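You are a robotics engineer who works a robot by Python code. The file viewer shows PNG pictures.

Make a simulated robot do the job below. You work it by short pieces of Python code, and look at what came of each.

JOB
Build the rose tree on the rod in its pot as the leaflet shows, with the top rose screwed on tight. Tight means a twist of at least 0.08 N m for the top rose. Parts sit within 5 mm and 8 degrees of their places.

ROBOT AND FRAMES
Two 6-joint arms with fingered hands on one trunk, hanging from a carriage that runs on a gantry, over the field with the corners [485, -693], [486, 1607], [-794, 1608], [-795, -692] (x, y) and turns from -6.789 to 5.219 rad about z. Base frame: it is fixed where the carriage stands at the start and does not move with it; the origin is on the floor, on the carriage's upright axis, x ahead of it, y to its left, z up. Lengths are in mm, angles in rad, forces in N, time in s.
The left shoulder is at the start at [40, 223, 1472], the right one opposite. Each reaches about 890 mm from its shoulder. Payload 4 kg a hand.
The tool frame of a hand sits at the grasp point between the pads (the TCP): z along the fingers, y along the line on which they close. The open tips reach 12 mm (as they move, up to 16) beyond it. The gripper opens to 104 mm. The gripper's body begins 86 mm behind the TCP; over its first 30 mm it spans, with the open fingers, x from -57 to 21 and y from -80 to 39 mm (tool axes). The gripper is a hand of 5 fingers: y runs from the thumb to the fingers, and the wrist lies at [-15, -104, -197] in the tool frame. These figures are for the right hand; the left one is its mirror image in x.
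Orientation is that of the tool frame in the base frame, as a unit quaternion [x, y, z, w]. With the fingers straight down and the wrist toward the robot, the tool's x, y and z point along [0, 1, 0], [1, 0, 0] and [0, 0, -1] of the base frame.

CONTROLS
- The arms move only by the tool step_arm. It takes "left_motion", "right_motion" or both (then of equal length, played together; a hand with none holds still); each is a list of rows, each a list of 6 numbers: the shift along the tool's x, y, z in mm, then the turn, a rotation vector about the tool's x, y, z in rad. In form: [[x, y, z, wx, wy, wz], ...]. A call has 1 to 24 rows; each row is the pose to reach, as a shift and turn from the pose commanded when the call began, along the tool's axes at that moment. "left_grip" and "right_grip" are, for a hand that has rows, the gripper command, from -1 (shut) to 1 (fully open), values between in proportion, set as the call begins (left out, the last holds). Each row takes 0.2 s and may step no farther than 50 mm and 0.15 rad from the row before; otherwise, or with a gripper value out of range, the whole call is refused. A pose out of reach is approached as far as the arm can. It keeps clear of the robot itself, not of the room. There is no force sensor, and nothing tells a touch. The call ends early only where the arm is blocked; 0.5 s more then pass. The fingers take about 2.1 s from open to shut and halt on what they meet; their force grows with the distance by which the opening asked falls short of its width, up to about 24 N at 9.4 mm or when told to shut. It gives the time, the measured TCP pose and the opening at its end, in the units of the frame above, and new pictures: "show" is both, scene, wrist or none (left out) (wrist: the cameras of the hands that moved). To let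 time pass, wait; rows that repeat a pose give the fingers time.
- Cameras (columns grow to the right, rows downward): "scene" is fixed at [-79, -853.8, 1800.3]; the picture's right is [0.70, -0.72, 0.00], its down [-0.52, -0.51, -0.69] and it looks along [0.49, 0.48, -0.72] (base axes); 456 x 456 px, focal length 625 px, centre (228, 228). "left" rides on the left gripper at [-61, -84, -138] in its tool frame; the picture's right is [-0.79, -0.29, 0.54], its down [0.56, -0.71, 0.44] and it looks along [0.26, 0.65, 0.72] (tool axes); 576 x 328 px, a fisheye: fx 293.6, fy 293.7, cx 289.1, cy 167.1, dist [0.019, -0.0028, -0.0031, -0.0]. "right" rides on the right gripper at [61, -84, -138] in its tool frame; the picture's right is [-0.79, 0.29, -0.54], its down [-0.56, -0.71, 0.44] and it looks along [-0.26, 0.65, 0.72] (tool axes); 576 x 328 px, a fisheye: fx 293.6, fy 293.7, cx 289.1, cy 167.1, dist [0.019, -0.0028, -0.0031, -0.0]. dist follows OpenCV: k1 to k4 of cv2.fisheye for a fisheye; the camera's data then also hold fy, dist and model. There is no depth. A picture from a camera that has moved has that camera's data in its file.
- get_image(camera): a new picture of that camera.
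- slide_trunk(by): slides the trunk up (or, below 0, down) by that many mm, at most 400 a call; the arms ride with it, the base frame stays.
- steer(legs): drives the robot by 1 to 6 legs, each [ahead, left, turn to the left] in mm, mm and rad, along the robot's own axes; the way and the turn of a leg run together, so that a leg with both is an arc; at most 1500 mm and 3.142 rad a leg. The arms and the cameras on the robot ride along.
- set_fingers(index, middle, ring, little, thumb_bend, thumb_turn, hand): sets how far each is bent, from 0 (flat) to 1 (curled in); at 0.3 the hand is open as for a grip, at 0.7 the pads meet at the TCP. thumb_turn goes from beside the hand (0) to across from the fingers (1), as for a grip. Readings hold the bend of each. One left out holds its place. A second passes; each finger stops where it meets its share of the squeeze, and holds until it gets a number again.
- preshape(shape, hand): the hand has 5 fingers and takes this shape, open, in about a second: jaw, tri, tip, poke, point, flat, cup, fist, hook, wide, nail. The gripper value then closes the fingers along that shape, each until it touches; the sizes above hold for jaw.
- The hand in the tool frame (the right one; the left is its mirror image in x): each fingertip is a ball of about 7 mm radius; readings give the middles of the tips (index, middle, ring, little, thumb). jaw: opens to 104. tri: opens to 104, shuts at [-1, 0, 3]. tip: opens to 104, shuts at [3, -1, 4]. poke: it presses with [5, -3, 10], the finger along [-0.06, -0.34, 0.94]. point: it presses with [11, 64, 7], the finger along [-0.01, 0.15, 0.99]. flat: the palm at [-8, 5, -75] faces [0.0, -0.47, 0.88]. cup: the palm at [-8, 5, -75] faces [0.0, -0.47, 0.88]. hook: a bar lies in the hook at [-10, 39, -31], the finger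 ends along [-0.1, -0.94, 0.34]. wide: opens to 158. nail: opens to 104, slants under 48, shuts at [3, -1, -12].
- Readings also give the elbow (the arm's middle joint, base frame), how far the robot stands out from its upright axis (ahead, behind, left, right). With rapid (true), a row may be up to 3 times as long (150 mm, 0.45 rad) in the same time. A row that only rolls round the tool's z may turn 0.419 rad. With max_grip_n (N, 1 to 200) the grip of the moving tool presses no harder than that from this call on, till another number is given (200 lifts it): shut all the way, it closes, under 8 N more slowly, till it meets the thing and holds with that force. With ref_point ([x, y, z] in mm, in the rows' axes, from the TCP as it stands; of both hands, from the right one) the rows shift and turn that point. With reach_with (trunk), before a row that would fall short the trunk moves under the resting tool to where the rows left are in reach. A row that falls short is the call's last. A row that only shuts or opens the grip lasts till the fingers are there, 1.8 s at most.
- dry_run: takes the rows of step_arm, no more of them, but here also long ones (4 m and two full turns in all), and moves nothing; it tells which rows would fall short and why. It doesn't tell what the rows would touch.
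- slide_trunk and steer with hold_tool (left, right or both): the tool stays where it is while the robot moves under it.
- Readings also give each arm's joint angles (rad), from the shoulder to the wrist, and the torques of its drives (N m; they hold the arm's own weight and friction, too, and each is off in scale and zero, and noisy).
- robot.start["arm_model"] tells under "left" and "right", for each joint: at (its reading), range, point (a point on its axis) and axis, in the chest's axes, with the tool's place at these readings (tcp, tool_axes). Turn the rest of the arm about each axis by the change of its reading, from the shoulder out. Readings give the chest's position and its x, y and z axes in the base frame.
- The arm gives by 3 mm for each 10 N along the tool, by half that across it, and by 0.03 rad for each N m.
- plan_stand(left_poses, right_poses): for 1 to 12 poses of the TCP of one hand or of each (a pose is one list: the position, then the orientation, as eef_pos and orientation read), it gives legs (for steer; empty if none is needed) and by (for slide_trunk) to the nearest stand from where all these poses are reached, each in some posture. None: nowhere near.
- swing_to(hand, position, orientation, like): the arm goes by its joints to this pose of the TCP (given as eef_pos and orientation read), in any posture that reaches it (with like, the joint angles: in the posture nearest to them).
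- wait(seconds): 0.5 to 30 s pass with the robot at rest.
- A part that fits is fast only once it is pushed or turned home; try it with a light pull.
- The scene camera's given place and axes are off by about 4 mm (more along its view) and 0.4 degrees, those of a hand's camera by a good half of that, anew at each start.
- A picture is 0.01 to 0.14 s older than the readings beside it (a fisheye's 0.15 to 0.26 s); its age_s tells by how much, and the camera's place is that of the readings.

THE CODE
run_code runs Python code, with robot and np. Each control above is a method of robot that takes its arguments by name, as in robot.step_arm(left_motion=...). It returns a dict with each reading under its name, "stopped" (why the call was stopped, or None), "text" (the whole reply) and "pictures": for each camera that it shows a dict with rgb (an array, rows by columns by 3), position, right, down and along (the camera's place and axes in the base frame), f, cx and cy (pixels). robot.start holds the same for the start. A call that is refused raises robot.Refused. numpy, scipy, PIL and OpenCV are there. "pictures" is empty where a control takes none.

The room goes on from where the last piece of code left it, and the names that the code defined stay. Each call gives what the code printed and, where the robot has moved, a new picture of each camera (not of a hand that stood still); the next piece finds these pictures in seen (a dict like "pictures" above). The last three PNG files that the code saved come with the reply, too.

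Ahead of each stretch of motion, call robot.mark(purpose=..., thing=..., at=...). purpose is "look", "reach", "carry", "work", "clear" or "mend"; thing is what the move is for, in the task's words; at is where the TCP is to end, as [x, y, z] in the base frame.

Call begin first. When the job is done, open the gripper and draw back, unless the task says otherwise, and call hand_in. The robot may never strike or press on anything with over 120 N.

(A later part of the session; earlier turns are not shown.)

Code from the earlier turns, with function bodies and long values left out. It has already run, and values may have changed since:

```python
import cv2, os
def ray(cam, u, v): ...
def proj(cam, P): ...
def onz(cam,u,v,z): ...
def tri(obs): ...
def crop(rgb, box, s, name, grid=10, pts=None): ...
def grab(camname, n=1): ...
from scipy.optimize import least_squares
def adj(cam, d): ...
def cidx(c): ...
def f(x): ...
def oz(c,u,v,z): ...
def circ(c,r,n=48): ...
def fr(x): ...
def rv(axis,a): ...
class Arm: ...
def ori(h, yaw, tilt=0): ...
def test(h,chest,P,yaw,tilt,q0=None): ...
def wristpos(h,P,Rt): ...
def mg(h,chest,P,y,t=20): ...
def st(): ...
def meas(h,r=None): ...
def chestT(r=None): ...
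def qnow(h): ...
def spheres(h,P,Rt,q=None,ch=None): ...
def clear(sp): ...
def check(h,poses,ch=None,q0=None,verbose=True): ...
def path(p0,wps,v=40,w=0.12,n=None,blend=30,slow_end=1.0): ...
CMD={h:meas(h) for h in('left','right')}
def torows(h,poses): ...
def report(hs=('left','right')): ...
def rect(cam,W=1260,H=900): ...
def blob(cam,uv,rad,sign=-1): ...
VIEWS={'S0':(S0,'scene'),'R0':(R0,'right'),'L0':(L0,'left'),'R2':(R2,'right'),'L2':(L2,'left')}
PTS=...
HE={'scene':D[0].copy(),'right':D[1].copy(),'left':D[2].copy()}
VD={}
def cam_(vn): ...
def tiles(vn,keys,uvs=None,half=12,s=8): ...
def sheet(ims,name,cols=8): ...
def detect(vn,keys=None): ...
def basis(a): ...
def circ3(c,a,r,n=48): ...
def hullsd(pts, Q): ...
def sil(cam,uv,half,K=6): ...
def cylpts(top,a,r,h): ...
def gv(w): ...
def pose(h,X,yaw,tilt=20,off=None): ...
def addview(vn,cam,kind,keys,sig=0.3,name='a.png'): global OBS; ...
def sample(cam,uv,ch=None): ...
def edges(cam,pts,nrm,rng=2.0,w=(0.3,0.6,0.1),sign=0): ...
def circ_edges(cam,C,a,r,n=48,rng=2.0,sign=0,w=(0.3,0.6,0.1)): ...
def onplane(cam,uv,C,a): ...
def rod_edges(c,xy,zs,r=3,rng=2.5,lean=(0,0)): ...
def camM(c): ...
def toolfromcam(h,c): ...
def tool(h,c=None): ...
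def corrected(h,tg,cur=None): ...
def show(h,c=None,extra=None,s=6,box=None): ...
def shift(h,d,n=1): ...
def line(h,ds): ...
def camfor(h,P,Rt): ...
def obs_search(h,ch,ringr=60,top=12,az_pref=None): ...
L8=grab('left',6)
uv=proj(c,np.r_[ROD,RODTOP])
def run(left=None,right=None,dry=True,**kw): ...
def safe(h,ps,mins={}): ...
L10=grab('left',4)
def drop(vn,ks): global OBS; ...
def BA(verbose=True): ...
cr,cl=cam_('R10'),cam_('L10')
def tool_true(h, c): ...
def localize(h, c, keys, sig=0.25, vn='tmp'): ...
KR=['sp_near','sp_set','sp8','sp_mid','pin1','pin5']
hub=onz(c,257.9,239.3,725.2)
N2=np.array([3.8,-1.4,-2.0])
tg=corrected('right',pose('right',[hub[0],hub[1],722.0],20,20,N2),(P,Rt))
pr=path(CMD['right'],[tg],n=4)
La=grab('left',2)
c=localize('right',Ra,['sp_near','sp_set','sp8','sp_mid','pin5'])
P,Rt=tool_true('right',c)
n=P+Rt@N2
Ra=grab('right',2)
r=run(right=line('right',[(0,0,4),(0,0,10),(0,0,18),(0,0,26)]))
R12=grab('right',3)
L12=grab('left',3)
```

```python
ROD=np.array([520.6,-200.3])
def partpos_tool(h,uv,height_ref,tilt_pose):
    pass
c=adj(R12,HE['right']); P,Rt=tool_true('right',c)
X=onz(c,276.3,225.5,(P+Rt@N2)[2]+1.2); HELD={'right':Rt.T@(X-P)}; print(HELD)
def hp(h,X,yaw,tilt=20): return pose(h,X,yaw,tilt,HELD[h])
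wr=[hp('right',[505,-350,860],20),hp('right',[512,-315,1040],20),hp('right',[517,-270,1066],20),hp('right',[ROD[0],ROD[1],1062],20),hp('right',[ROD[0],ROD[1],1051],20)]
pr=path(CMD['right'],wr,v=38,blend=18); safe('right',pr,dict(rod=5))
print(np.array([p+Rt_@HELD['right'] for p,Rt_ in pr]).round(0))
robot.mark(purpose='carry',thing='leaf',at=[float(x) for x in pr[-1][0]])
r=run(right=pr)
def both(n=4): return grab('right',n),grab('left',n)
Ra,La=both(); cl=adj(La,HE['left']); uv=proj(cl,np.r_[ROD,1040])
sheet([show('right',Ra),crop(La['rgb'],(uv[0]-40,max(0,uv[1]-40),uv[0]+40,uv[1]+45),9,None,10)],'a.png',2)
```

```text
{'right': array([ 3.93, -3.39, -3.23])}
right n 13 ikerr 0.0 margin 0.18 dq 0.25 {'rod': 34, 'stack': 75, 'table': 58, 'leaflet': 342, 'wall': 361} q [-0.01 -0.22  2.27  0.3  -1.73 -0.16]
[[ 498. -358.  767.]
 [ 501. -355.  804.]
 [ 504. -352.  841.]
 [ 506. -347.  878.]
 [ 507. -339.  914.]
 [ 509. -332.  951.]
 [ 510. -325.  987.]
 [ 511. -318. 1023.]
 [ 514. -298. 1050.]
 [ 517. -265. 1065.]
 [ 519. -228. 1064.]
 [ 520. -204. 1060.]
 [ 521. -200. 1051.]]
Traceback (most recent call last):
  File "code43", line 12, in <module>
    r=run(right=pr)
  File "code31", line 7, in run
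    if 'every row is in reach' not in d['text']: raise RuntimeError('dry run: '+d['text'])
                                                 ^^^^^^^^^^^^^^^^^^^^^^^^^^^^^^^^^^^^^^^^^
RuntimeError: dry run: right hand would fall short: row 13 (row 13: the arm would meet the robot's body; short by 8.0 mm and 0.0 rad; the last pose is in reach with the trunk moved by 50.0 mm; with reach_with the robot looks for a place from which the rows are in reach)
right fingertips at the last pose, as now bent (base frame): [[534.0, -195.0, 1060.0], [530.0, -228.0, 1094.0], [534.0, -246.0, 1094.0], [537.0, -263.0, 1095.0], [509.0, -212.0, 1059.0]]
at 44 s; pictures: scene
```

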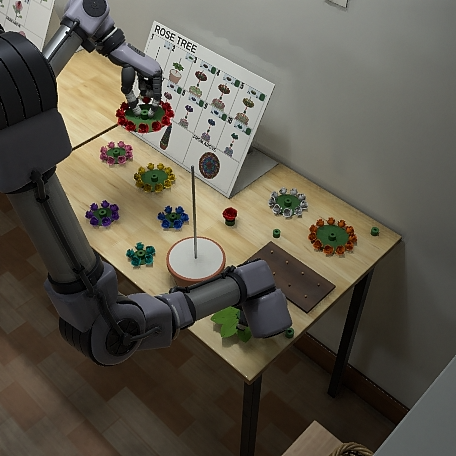

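```python
def dry(h,ps):
    d=robot.dry_run(**{h+'_motion':torows(h,ps)}); return d['text'].split('\n')[0][:230]
for yaw in (28,35,42):
    ps=[hp('right',[512,-315,1040],yaw)]+[hp('right',[ROD[0],ROD[1]+8,z],yaw) for z in (1066,1040,980,920,860,786)]
    print(yaw,dry('right',ps)); check('right',ps)
```

```text
28 every row is in reach
right n 7 ikerr 0.0 margin 0.17 dq 0.92 {'rod': 5, 'stack': 18, 'table': 77, 'leaflet': 226, 'wall': 354} q [-0.04 -0.07  1.45  0.58 -1.02 -0.6 ]
35 every row is in reach
right n 7 ikerr 0.0 margin 0.12 dq 0.88 {'rod': 5, 'stack': 18, 'table': 77, 'leaflet': 227, 'wall': 349} q [ 0.01 -0.06  1.41  0.63 -1.1  -0.71]
42 every row is in reach
right n 7 ikerr 0.0 margin 0.08 dq 0.84 {'rod': 6, 'stack': 18, 'table': 77, 'leaflet': 227, 'wall': 344} q [ 0.05 -0.05  1.36  0.67 -1.18 -0.81]
at 44 s; pictures: scene
```

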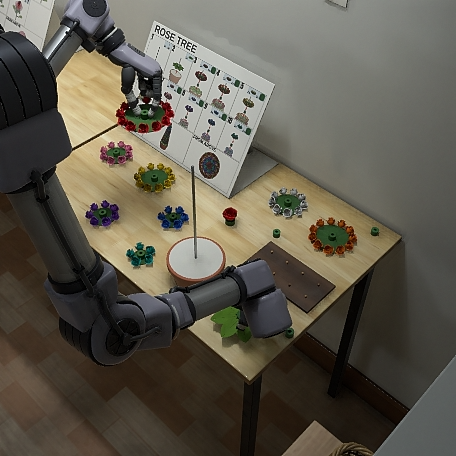

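```python
YR=30
wr=[hp('right',[505,-350,860],23),hp('right',[512,-315,1040],28),hp('right',[517,-270,1066],YR),hp('right',[ROD[0],ROD[1],1064],YR),hp('right',[ROD[0],ROD[1],1051],YR)]
pr=path(CMD['right'],wr,v=36,blend=18); safe('right',pr,dict(rod=5))
robot.mark(purpose='carry',thing='leaf',at=[float(x) for x in pr[-1][0]])
r=run(right=pr)
def both(n=4): return grab('right',n),grab('left',n)
Ra,La=both(); cl=adj(La,HE['left']); uv=proj(cl,np.r_[ROD,1040])
sheet([show('right',Ra),crop(La['rgb'],(uv[0]-40,max(0,uv[1]-40),uv[0]+40,uv[1]+45),9,None,10)],'a.png',2)
```

```text
right n 14 ikerr 0.0 margin 0.18 dq 0.22 {'rod': 34, 'stack': 75, 'table': 57, 'leaflet': 341, 'wall': 352} q [ 0.03 -0.13  2.23  0.46 -1.8  -0.22]
right pos [ 525.5 -201.5 1046.5] meas-cmd [ 0.67 -0.65 -0.12] rot mrad [-0.71 -0.12 -5.4 ] w 10.8 tips [7.1, 11.0, -10.9] [-0.3, -18.4, -10.7]
t 46.8 stopped None chest [119.3, -71.4, 1422.8]
at 47 s; pictures: scene, right, a.png
```

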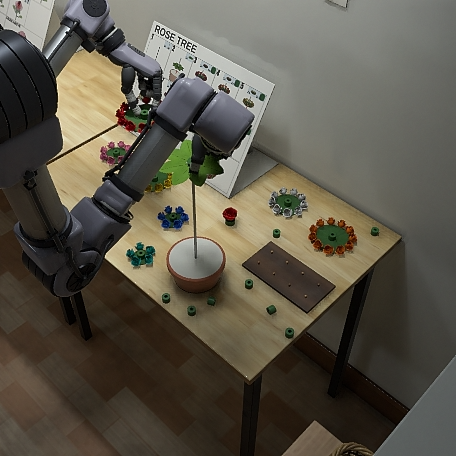

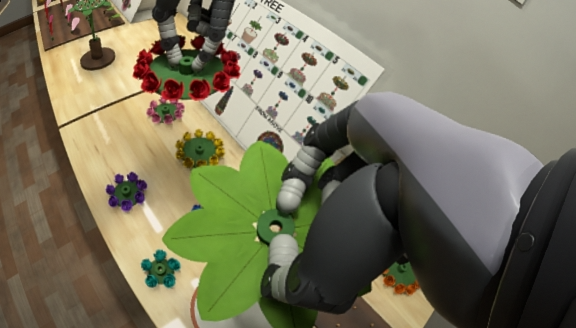

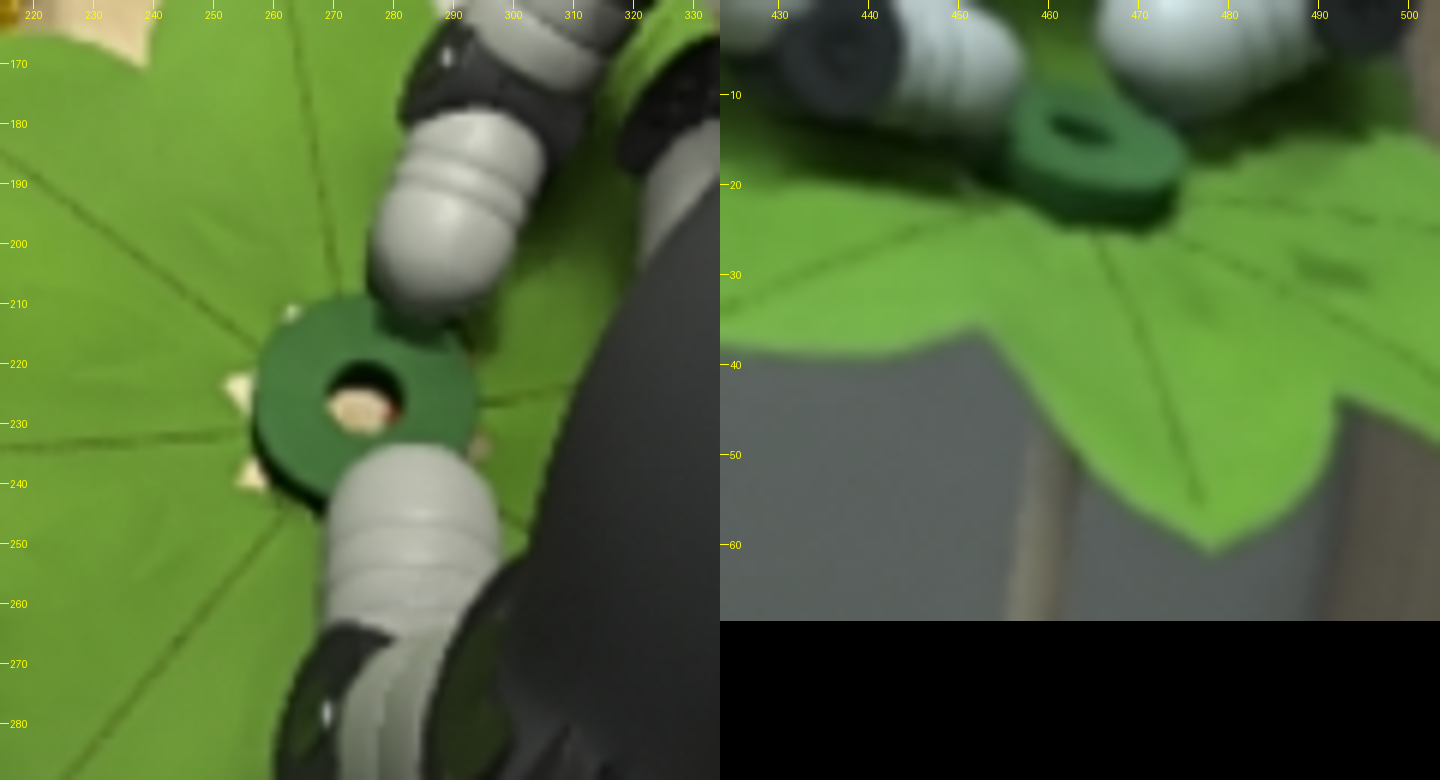

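```python
def localize(h,c,keys,sig=0.2,vn='tmp',verbose=True,extra=None):
    c0=adj(c,HE[h]); VIEWS[vn]=(c,h); VD[vn]=np.zeros(6); d=detect(vn,keys); ks=list(d)
    if extra: d.update(extra); ks=list(d)
    for it in range(4):
        X=np.array([PTS[k] for k in ks]); uv=np.array([d[k] for k in ks])
        s=least_squares(lambda x:np.r_[((np.atleast_2d(proj(adj(c0,x),X))-uv)/sig).ravel(),x[:3]/0.7,x[3:]/0.0015],np.zeros(6),x_scale=[1,1,1,.002,.002,.002],loss='cauchy',f_scale=2)
        e=s.fun[:2*len(ks)].reshape(-1,2)*sig; en=np.linalg.norm(e,axis=1)
        if en.max()<0.6 or len(ks)<=2: break
        ks.pop(int(en.argmax()))
    VD[vn]=s.x
    if verbose: print('localize',h,s.x*[1,1,1,1e3,1e3,1e3],{k:ee.round(2).tolist() for k,ee in zip(ks,e)})
    return adj(c0,s.x)
def rodfit(views):
    rows=[];b=[]
    for c,zs in views:
        o=rod_edges(c,ROD,zs,2.9)
        o=o[(o[:,3]>25)&(abs(o[:,2]-o[:,1]-5.9)<0.6)]
        print(len(o),'side',o[0,4:].round(2),'off',np.polyfit(o[:,0]-1000,(o[:,1]+o[:,2])/2,1)*[100,1],'sd',np.std((o[:,1]+o[:,2])/2).round(2),'z',o[:,0].min(),o[:,0].max())
rodfit([(cam_('L10'),np.arange(785,1020,4)),(cam_('R10'),np.arange(783,830,2)),(cam_('R3'),np.arange(783,830,2)),(cam_('R0'),np.arange(783,950,4)),(cam_('R2'),np.arange(783,950,4)),(cam_('S10'),np.arange(783,1020,3))])
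# has the left camera drifted?
def shiftim(a,b,box):
    A=a['rgb'][box[1]:box[3],box[0]:box[2]].mean(2).astype('f4'); B=b['rgb'][box[1]:box[3],box[0]:box[2]].mean(2).astype('f4')
    W=np.eye(2,3,dtype='f4'); cc,W=cv2.findTransformECC(A,B,W,cv2.MOTION_TRANSLATION,(3,60,1e-5),None,1); return W[:,2].round(2),round(cc,3)
print(shiftim(L10,La,(415,255,465,310)),shiftim(L10,La,(400,150,475,235)))
cr=localize('right',Ra,['yellow','purple','teal','pink','orange'])
crop(La['rgb'],(450,2,480,28),30,'a.png',5)
sheet(tiles('tmp',['yellow','purple','teal','pink','orange']),'b.png')
```

```text
31 side [-1. -0.] off [0.18 0.63] sd 0.18 z 785.0 997.0
15 side [ 0.87 -0.5 ] off [ 0.05 -0.13] sd 0.06 z 783.0 813.0
20 side [ 0.92 -0.4 ] off [0.26 0.36] sd 0.12 z 783.0 829.0
35 side [ 0.58 -0.82] off [-0.   -0.19] sd 0.1 z 783.0 939.0
24 side [ 0.88 -0.48] off [-0.04 -0.38] sd 0.12 z 783.0 907.0
41 side [ 0.74 -0.67] off [ 0.07 -0.28] sd 0.2 z 792.0 990.0
(array([-0.25, -0.07], dtype=float32), 0.987) (array([-0.97,  0.78], dtype=float32), 0.857)
localize right [ 0.39  0.06 -1.09  0.54 -0.02 -0.27] {'yellow': [0.13, -0.27], 'purple': [-0.27, -0.03], 'teal': [0.09, 0.55]}
at 47 s; pictures: a.png, b.png
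```

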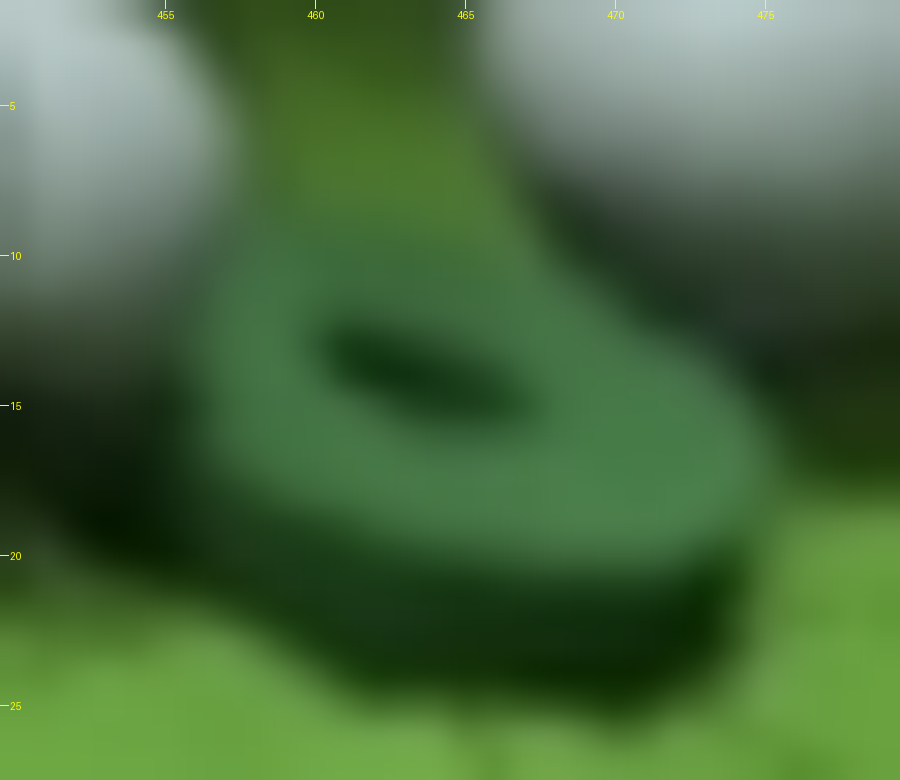

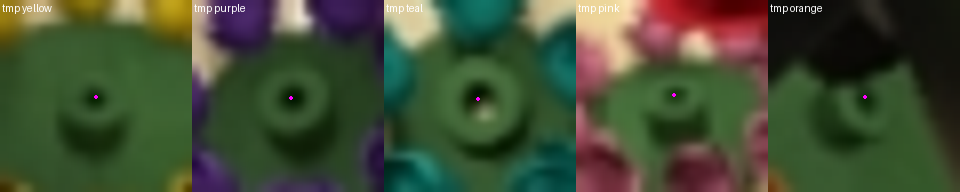

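```python
def rodline(c,zs,ztarget):
    o=rod_edges(c,ROD,zs,2.9); o=o[(o[:,3]>15)&(abs(o[:,2]-o[:,1]-5.9)<0.7)]
    m=(o[:,1]+o[:,2])/2; z=o[:,0]-ztarget; w=1/np.linalg.norm(np.c_[np.tile(ROD,(len(o),1)),o[:,0]]-c['position'],axis=1)*300
    s=least_squares(lambda x:np.r_[(m-x[0]-x[1]*z/100)*w/0.12,x[1]/0.2],[0,0],loss='soft_l1')
    return s.x[0],o[0,4:],len(o),s.x[1],o[:,0].max()
def circfit(c,uv0,r,z0,a=(0,0,1),sign=0,rng=1.5,minpk=6):
    # centre of a level circle of radius r (on plane z0) from its edges
    a=np.array(a,float); C=onz(c,uv0[0],uv0[1],z0)
    for it in range(3):
        e,pk=circ_edges(c,C,a,r,40,rng,sign); X=onplane(c,e[pk>minpk],C,a)
        s=least_squares(lambda x:np.r_[(np.linalg.norm(X[:,:2]-x[:2],axis=1)-x[2])/0.1,(x[2]-r)/0.3],[C[0],C[1],r],loss='cauchy')
        C=np.r_[s.x[:2],z0]
    return proj(c,C),s.x[2]
cl=adj(adj(La,HE['left']),VD['L10'])
uvr,rr=circfit(cr,(275.8,226),3.5,1050,sign=1); print(uvr,rr)
print('hub outer',circfit(cr,(275.8,226),10.8,1050))
uvl=blob(cl,(464,14.6),4); print(uvl, circfit(cl,uvl,3.5,1050,sign=1),circfit(cl,uvl,10.8,1050))
X,res=tri([(cr,*uvr),(cl,*uvl)]); print(X,res)
off,side,n,sl,zm=rodline(cl,np.arange(790,1030,3),1040); print(off,side,n,sl,zm)
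print('hole lateral in left view',(onz(cl,*uvl,X[2])[:2]-ROD)@side-off)
print('own view',onz(cr,*uvr,X[2])[:2]-ROD)
# leaf's tilt from its tips
crop(La['rgb'],(380,0,576,90),7,'a.png',10)
crop(Ra['rgb'],(150,130,340,328),6,'b.png',10)
```

```text
[276.03 226.11] 3.81179143870094
hub outer (array([275.92, 226.7 ]), np.float64(11.051772346114664))
[463.69  14.47] (array([464.42,  14.84]), np.float64(3.0421804122037703)) (array([463.47,  15.01]), np.float64(11.25776271768871))
[ 521.13 -200.58 1050.07] [array([ 0.3, -0.2]), array([0.2, 0.1])]
-0.8264722332478411 [-1. -0.] 12 -0.2781307762075108 964.0
hole lateral in left view 0.10832628194918592
own view [ 0.29 -0.27]
at 47 s; pictures: a.png, b.png
```

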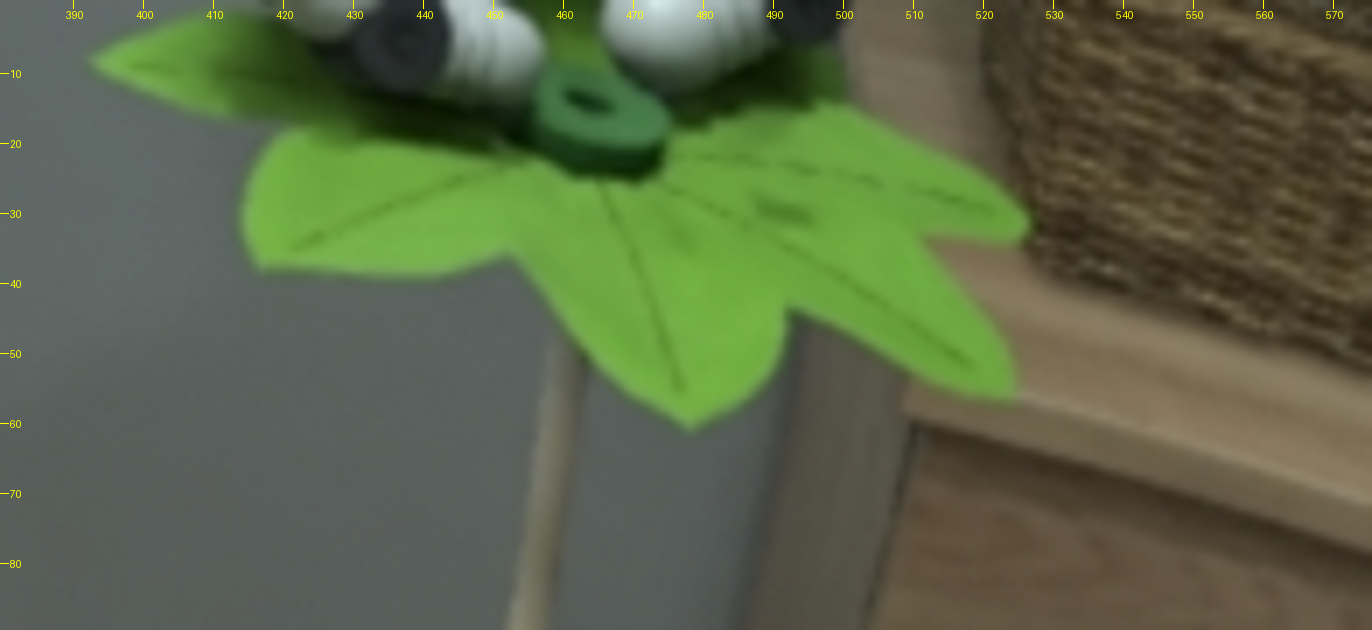

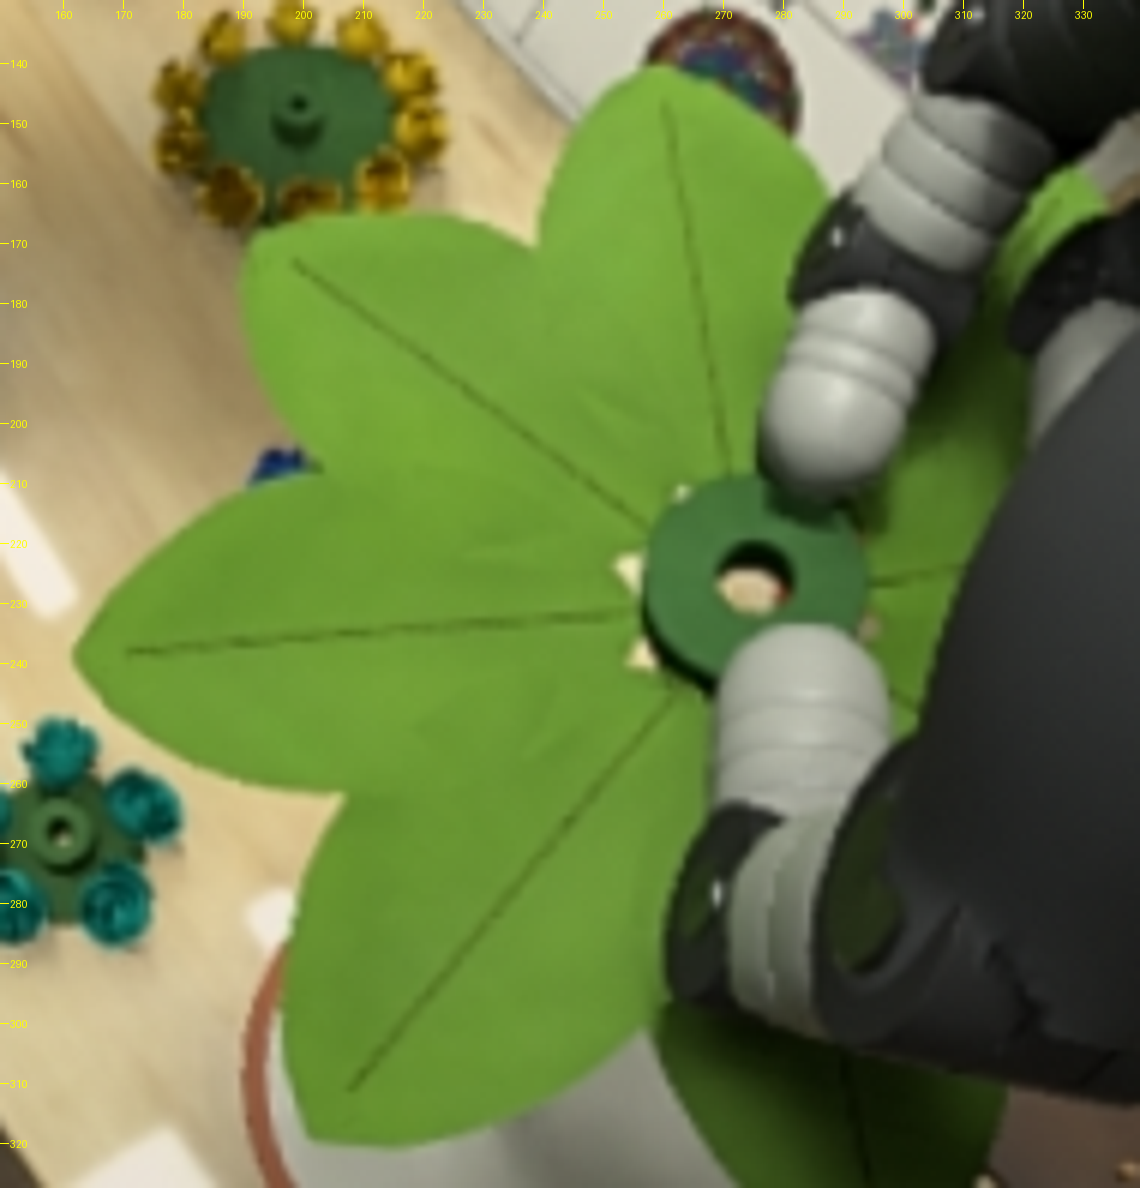

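```python
print(La['position'],L10['position'],L8['position'],La['along'],L10['along'],L8['along'])
for box in ((415,255,465,310),(285,88,340,135),(505,150,560,215),(470,205,495,228),(440,70,470,100),(345,95,415,165),(392,190,475,236)):
    print(box,shiftim(L10,La,box),shiftim(L8,La,box))
o=rod_edges(cl,ROD,np.arange(790,1000,10),2.9); print(np.c_[o[:,0],(o[:,1]+o[:,2])/2,o[:,2]-o[:,1],o[:,3]].T.round(1))
o=rod_edges(cam_('L10'),ROD,np.arange(790,1040,10),2.9); print(np.c_[o[:,0],(o[:,1]+o[:,2])/2,o[:,2]-o[:,1],o[:,3]].T.round(1))
sheet([crop(x['rgb'],(410,20,490,200),6,None,10) for x in (L8,L10,La)],'a.png')
```

```text
[ 519.5   66.8 1165.4] [ 519.3   66.8 1165.3] [ 519.4   66.7 1165.5] [ 0.47 -0.44 -0.76] [ 0.47 -0.44 -0.76] [ 0.47 -0.44 -0.76]
(415, 255, 465, 310) (array([-0.25, -0.07], dtype=float32), 0.987) (array([-0.01, -0.31], dtype=float32), 0.986)
(285, 88, 340, 135) (array([-0.33, -0.09], dtype=float32), 0.983) (array([ 0.23, -0.25], dtype=float32), 0.98)
(505, 150, 560, 215) (array([-0.31, -0.03], dtype=float32), 0.884) (array([0.05, 0.1 ], dtype=float32), 0.908)
(470, 205, 495, 228) (array([-0.17, -0.08], dtype=float32), 0.98) (array([ 0.2 , -0.29], dtype=float32), 0.965)
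(440, 70, 470, 100) (array([2.41, 8.05], dtype=float32), 0.276) (array([-0.16,  0.82], dtype=float32), 0.678)
(345, 95, 415, 165) (array([-0.06,  0.08], dtype=float32), 0.98) (array([ 0.35, -0.05], dtype=float32), 0.97)
(392, 190, 475, 236) (array([-0.53,  0.37], dtype=float32), 0.972) (array([-0.15,  0.13], dtype=float32), 0.974)
[[790.  800.  810.  820.  830.  840.  850.  860.  870.  880.  890.  900.  910.  920.  930.  940.  950.  960.  970.  980.  990. ]
 [  1.2   1.5   0.1  -0.2   0.1  -0.3  -0.4  -1.7   0.5   0.1   0.    1.6   1.5   1.4   1.5  -1.3  -1.   -1.1  -0.6  -0.8  -0.8]
 [  9.3   2.4   5.4   6.3   5.8   6.    6.2   4.1   0.6   0.5   0.5   3.5   3.1   3.7   3.3   4.1   3.7   3.6   4.4   4.    4.1]
 [  0.    0.    7.5  14.9  17.5  26.8  36.1  16.8   0.   29.6  22.7  18.5   0.    0.    0.   29.3  21.4  18.4  19.   13.3  17.1]]
[[ 790.   800.   810.   820.   830.   840.   850.   860.   870.   880.   890.   900.   910.   920.   930.   940.   950.   960.   970.   980.   990.  1000.
  1010.  1020.  1030. ]
 [   0.2    0.4    0.3    0.3    0.4    0.4    0.6    0.2   -0.3    0.4    0.    -1.4    0.5    0.7    0.4   -0.8   -0.9    0.8    1.2    0.9    0.9    0.6
    -0.4    1.7    0.6]
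 [   5.8    5.9    5.9    5.7    5.5    5.5    6.2    6.4    5.7    5.9    5.2    4.6    5.9    6.2    6.     4.     3.8    6.2    5.6    5.6    6.     6.1
     4.4    4.6    2.5]
 [  32.1   29.2   31.9   42.7   52.2   62.6   34.1   34.6   24.4   32.7   36.    28.4   39.2   31.3   35.6   29.1   30.1   22.9   18.    23.1   25.6   16.8
    19.7    0.     0. ]]
at 47 s; pictures: a.png
```

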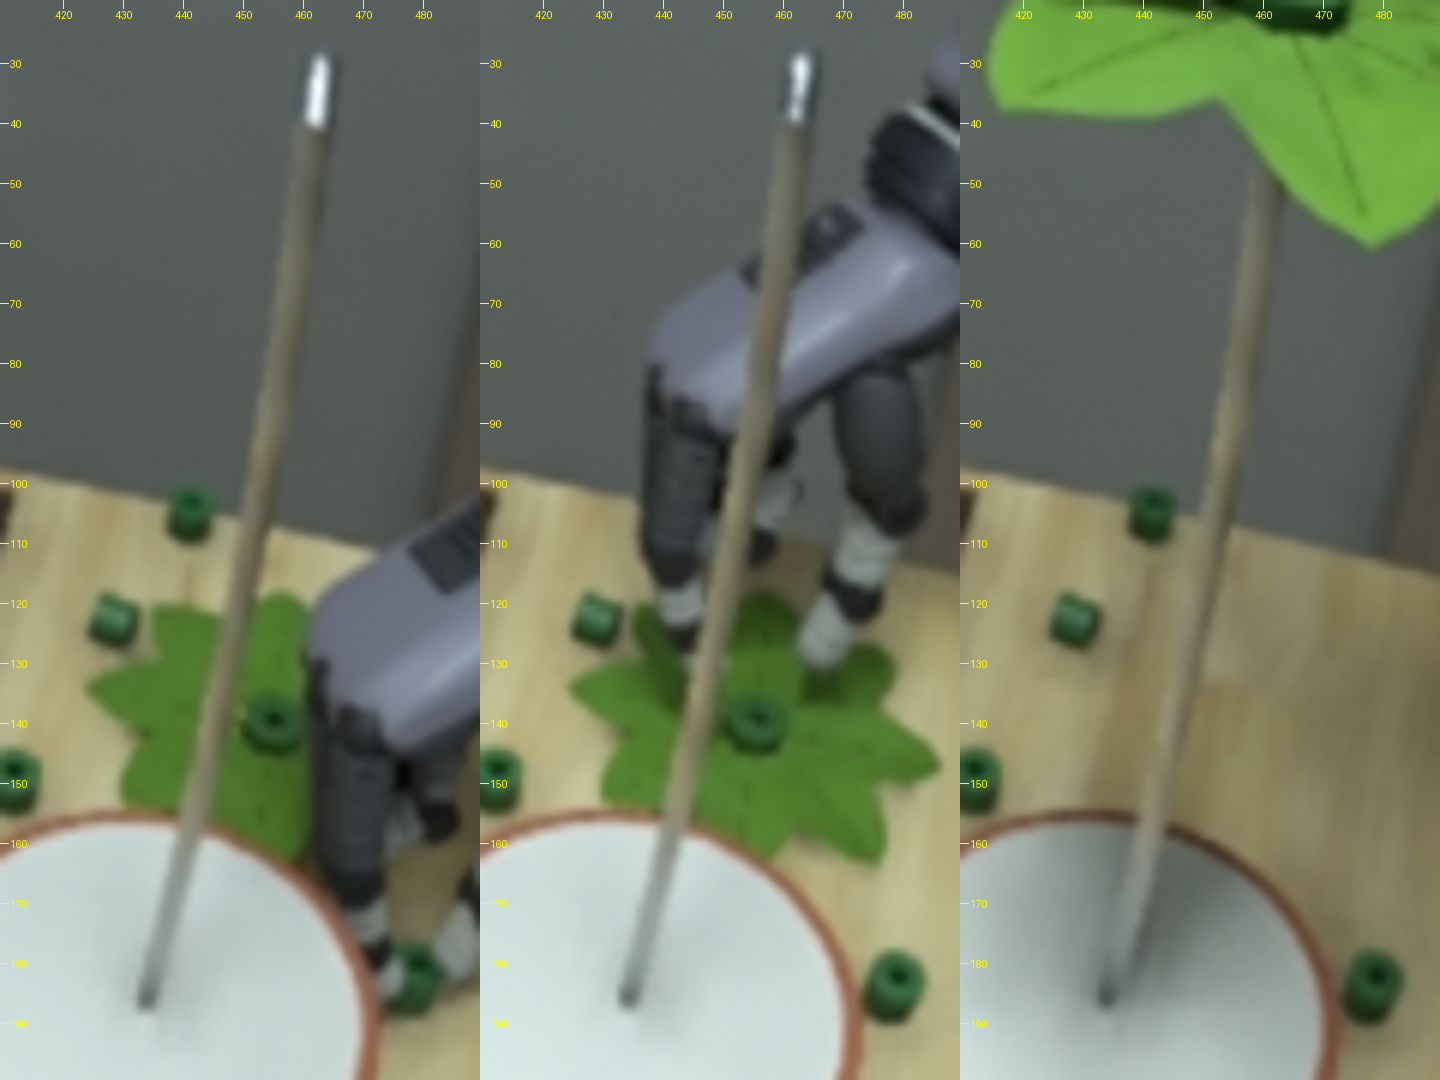

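```python
ROD=np.array([520.2,-200.45])
robot.mark(purpose='carry',thing='leaf',at=[float(x) for x in CMD['right'][0]+[-0.7,0.1,-7]])
r=run(right=line('right',[(-0.7,0.1,-4),(-0.7,0.1,-7)]))
Ra,La=both(); cl=adj(adj(La,HE['left']),VD['L10'])
cr=localize('right',Ra,['yellow','purple','teal','pink'])
uvr,rr=circfit(cr,(275.8,226),3.7,1043,sign=1); uvl=circfit(cl,proj(cl,np.r_[ROD,1043]),3.4,1043,sign=1)[0]
X,res=tri([(cr,*uvr),(cl,*uvl)]); print(uvr,uvl,X,X[:2]-ROD,res,shiftim(L10,La,(415,255,465,310)))
sheet([crop(Ra['rgb'],(261,211,291,241),24,None,5,proj(cr,circ3(np.r_[ROD,1035],[0,0,1],3,20))-.5),crop(La['rgb'],(449,5,479,35),24,None,5,proj(cl,np.r_[[np.r_[ROD,X[2]]],[np.r_[ROD,1035]]])-.5)],'a.png')
```

```text
right pos [ 524.2 -201.4 1039.6] meas-cmd [ 0.07 -0.65 -0.02] rot mrad [-0.71 -0.12 -5.4 ] w 11.2 tips [7.1, 11.0, -10.9] [0.4, -18.4, -13.3]
t 47.7 stopped None chest [119.3, -71.5, 1422.8]
localize right [-0.08  0.26 -1.19  0.17 -1.56 -0.94] {'yellow': [0.02, -0.32], 'purple': [-0.24, 0.07], 'teal': [0.1, 0.14]}
[276.06 226.1 ] [463.86  20.99] [ 520.8  -200.68 1043.71] [ 0.6  -0.23] [array([-0.4,  0.2]), array([-0.2, -0.2])] (array([-0.15, -0.19], dtype=float32), 0.991)
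at 48 s; pictures: scene, right, a.png
```

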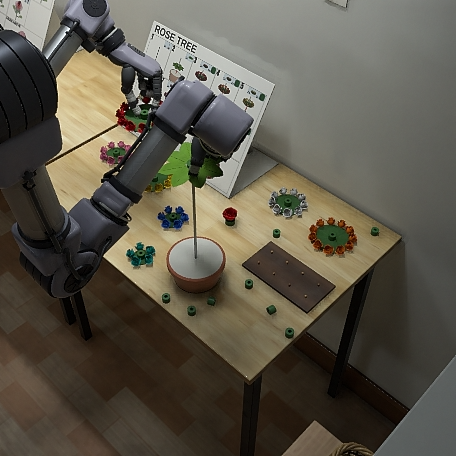

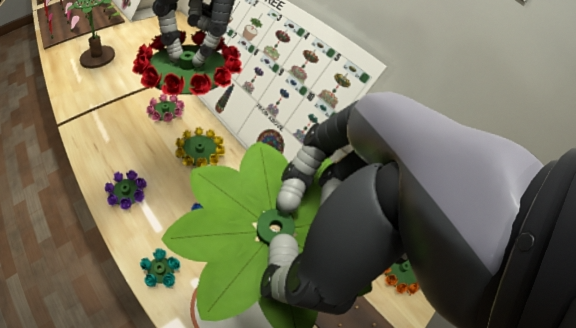

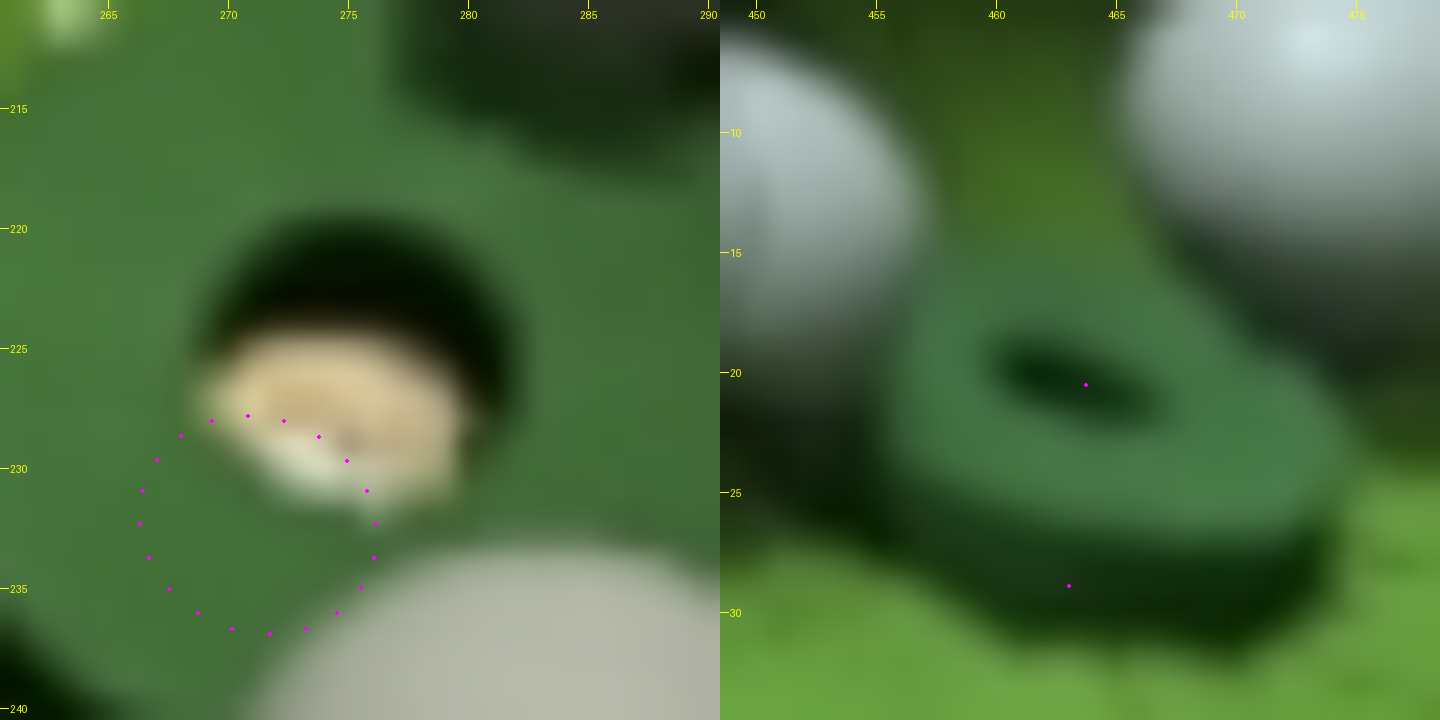

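```python
robot.mark(purpose='carry',thing='leaf',at=[float(x) for x in CMD['right'][0]+[-0.5,0.15,-12]])
r=run(right=line('right',[(-0.5,0.15,-1.5),(-0.5,0.15,-4),(-0.5,0.15,-7.5),(-0.5,0.15,-12)]))
Ra,La=both(); cl=adj(adj(La,HE['left']),VD['L10']); cr=adj(Ra,HE['right'])
sheet([show('right',Ra),crop(La['rgb'],(434,5,494,65),12,None,5,proj(cl,np.r_[ROD,1035])-.5)],'a.png')
```

```text
right pos [ 523.3 -200.5 1028.5] meas-cmd [-0.33  0.1   0.88] rot mrad [-0.71 -0.12 -5.4 ] w 11.3 tips [7.2, 10.4, -11.1] [0.4, -18.4, -13.3]
t 48.8 stopped None chest [119.2, -71.5, 1422.8]
at 49 s; pictures: scene, right, a.png
```

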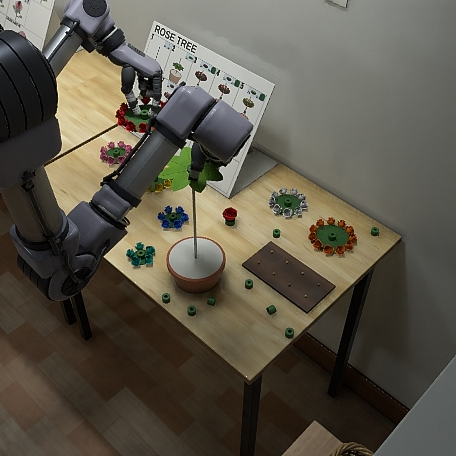

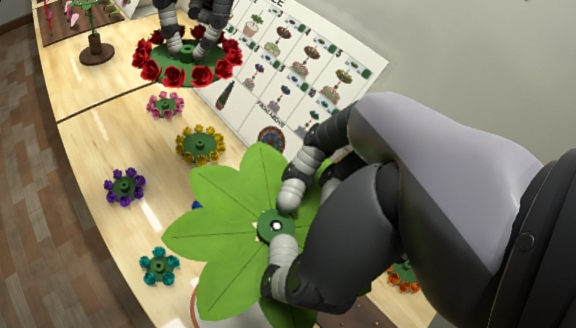

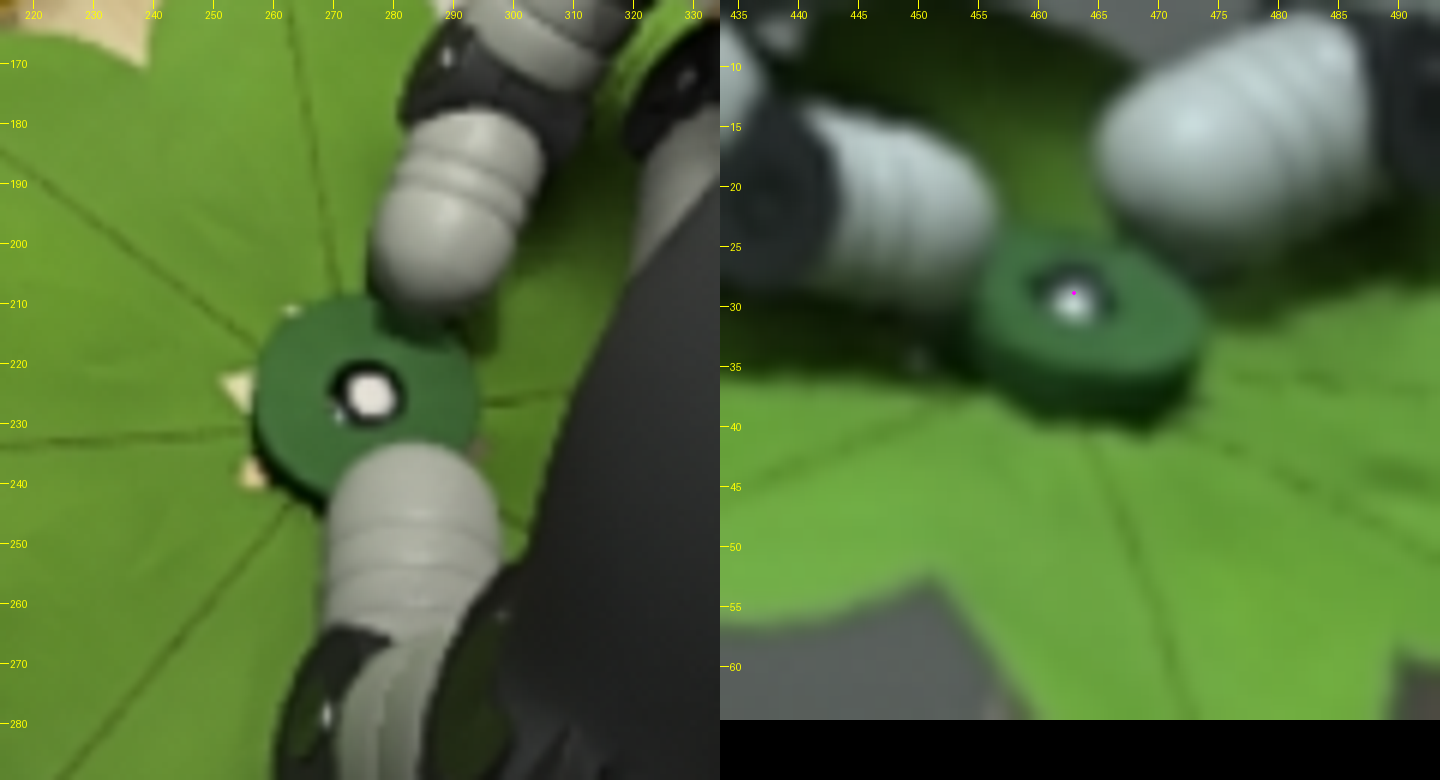

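```python
def vline(h,dz,dxy=(0,0),v=28):
    P,Rt=CMD[h]; return path(CMD[h],[(P+np.r_[dxy,dz],Rt)],v=v)
robot.mark(purpose='carry',thing='leaf',at=[float(x) for x in CMD['right'][0]+[0,0,-244]])
r=run(right=vline('right',-120))
Ra,La=both(3); cl=adj(adj(La,HE['left']),VD['L10']); cr=adj(Ra,HE['right'])
print(shiftim(L10,La,(415,255,465,310)))
sheet([show('right',Ra,box=(215,60,375,290),s=3.4),crop(La['rgb'],(425,10,505,140),6,None,10,proj(cl,np.array([np.r_[ROD,z] for z in(1035,1000,960)]))-.5)],'a.png')
```

```text
right pos [ 523.2 -201.1  908.5] meas-cmd [-0.43 -0.5   0.88] rot mrad [-0.71 -0.12 -5.4 ] w 11.1 tips [7.2, 10.4, -11.1] [0.6, -18.4, -11.7]
t 50.5 stopped None chest [119.3, -71.4, 1422.7]
(array([-0.17, -0.09], dtype=float32), 0.995)
at 50 s; pictures: scene, right, a.png
```

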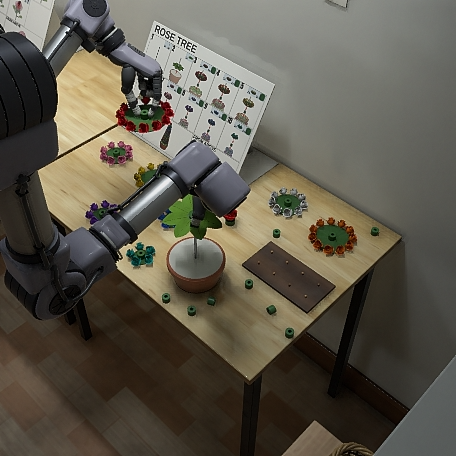

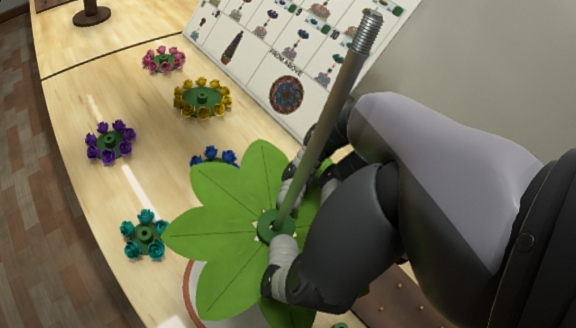

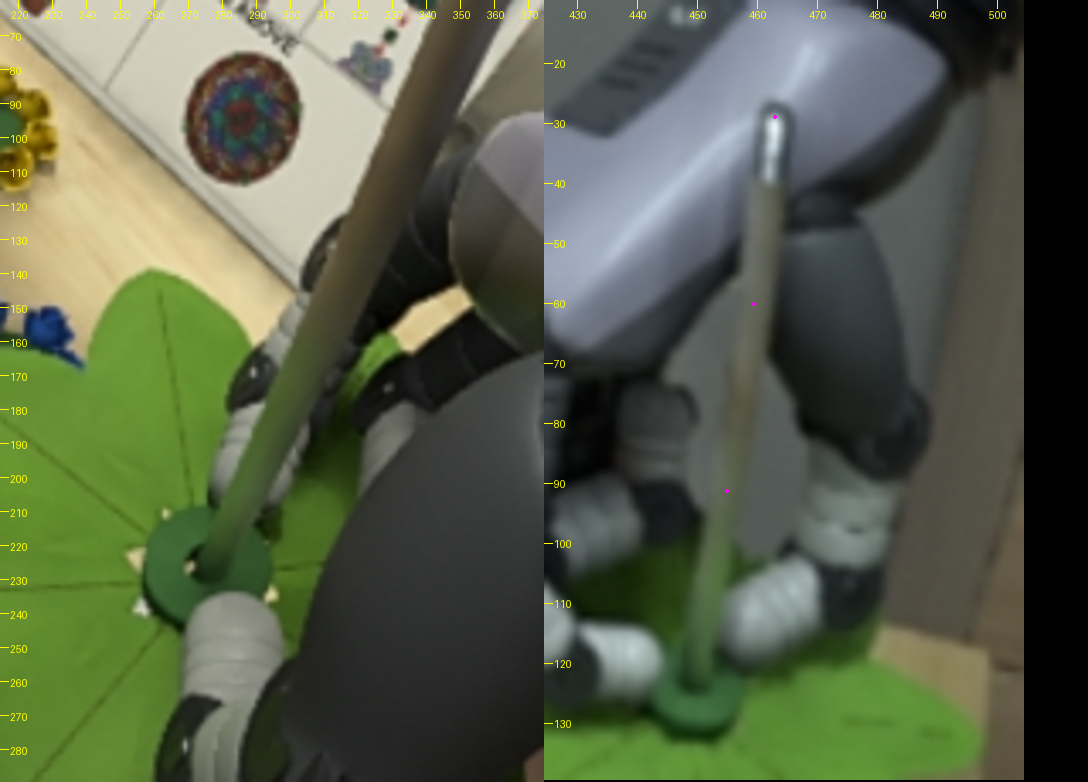

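```python
RT=Ra; crop(Ra['rgb'],(340,0,400,70),14,'b.png',10)
r=run(right=vline('right',-124,(0.5,-0.8)))
Ra,La=both(3); cl=adj(adj(La,HE['left']),VD['L10']); cr=localize('right',Ra,['yellow','purple','pink','teal','blue'])
P,Rt=tool_true('right',cr); print(P+Rt@HELD['right'],r['right_joint torques'])
sheet([show('right',Ra,box=(150,120,350,328),s=3.6),crop(La['rgb'],(390,125,490,240),6,None,10,proj(cl,np.array([np.r_[ROD,z] for z in(900,789,778)]))-.5)],'a.png')
```

```text
right pos [ 525.1 -202.7  784.5] meas-cmd [ 0.97 -1.3   0.88] rot mrad [-2.24  1.17 -6.09] w 11.0 tips [7.2, 10.4, -11.1] [1.0, -17.7, -11.6]
t 52.2 stopped None chest [119.3, -71.5, 1422.7]
localize right [-0.61  0.9  -0.94 -1.14 -1.21  0.33] {'yellow': [0.22, 0.01], 'purple': [-0.33, -0.01], 'teal': [-0.02, -0.05], 'blue': [-0.0, 0.13]}
[ 519.55 -201.28  789.83] [7.71, -0.41, 0.01, 7.42, -0.25, 0.34, -0.02]
at 52 s; pictures: scene, right, b.png, a.png
```

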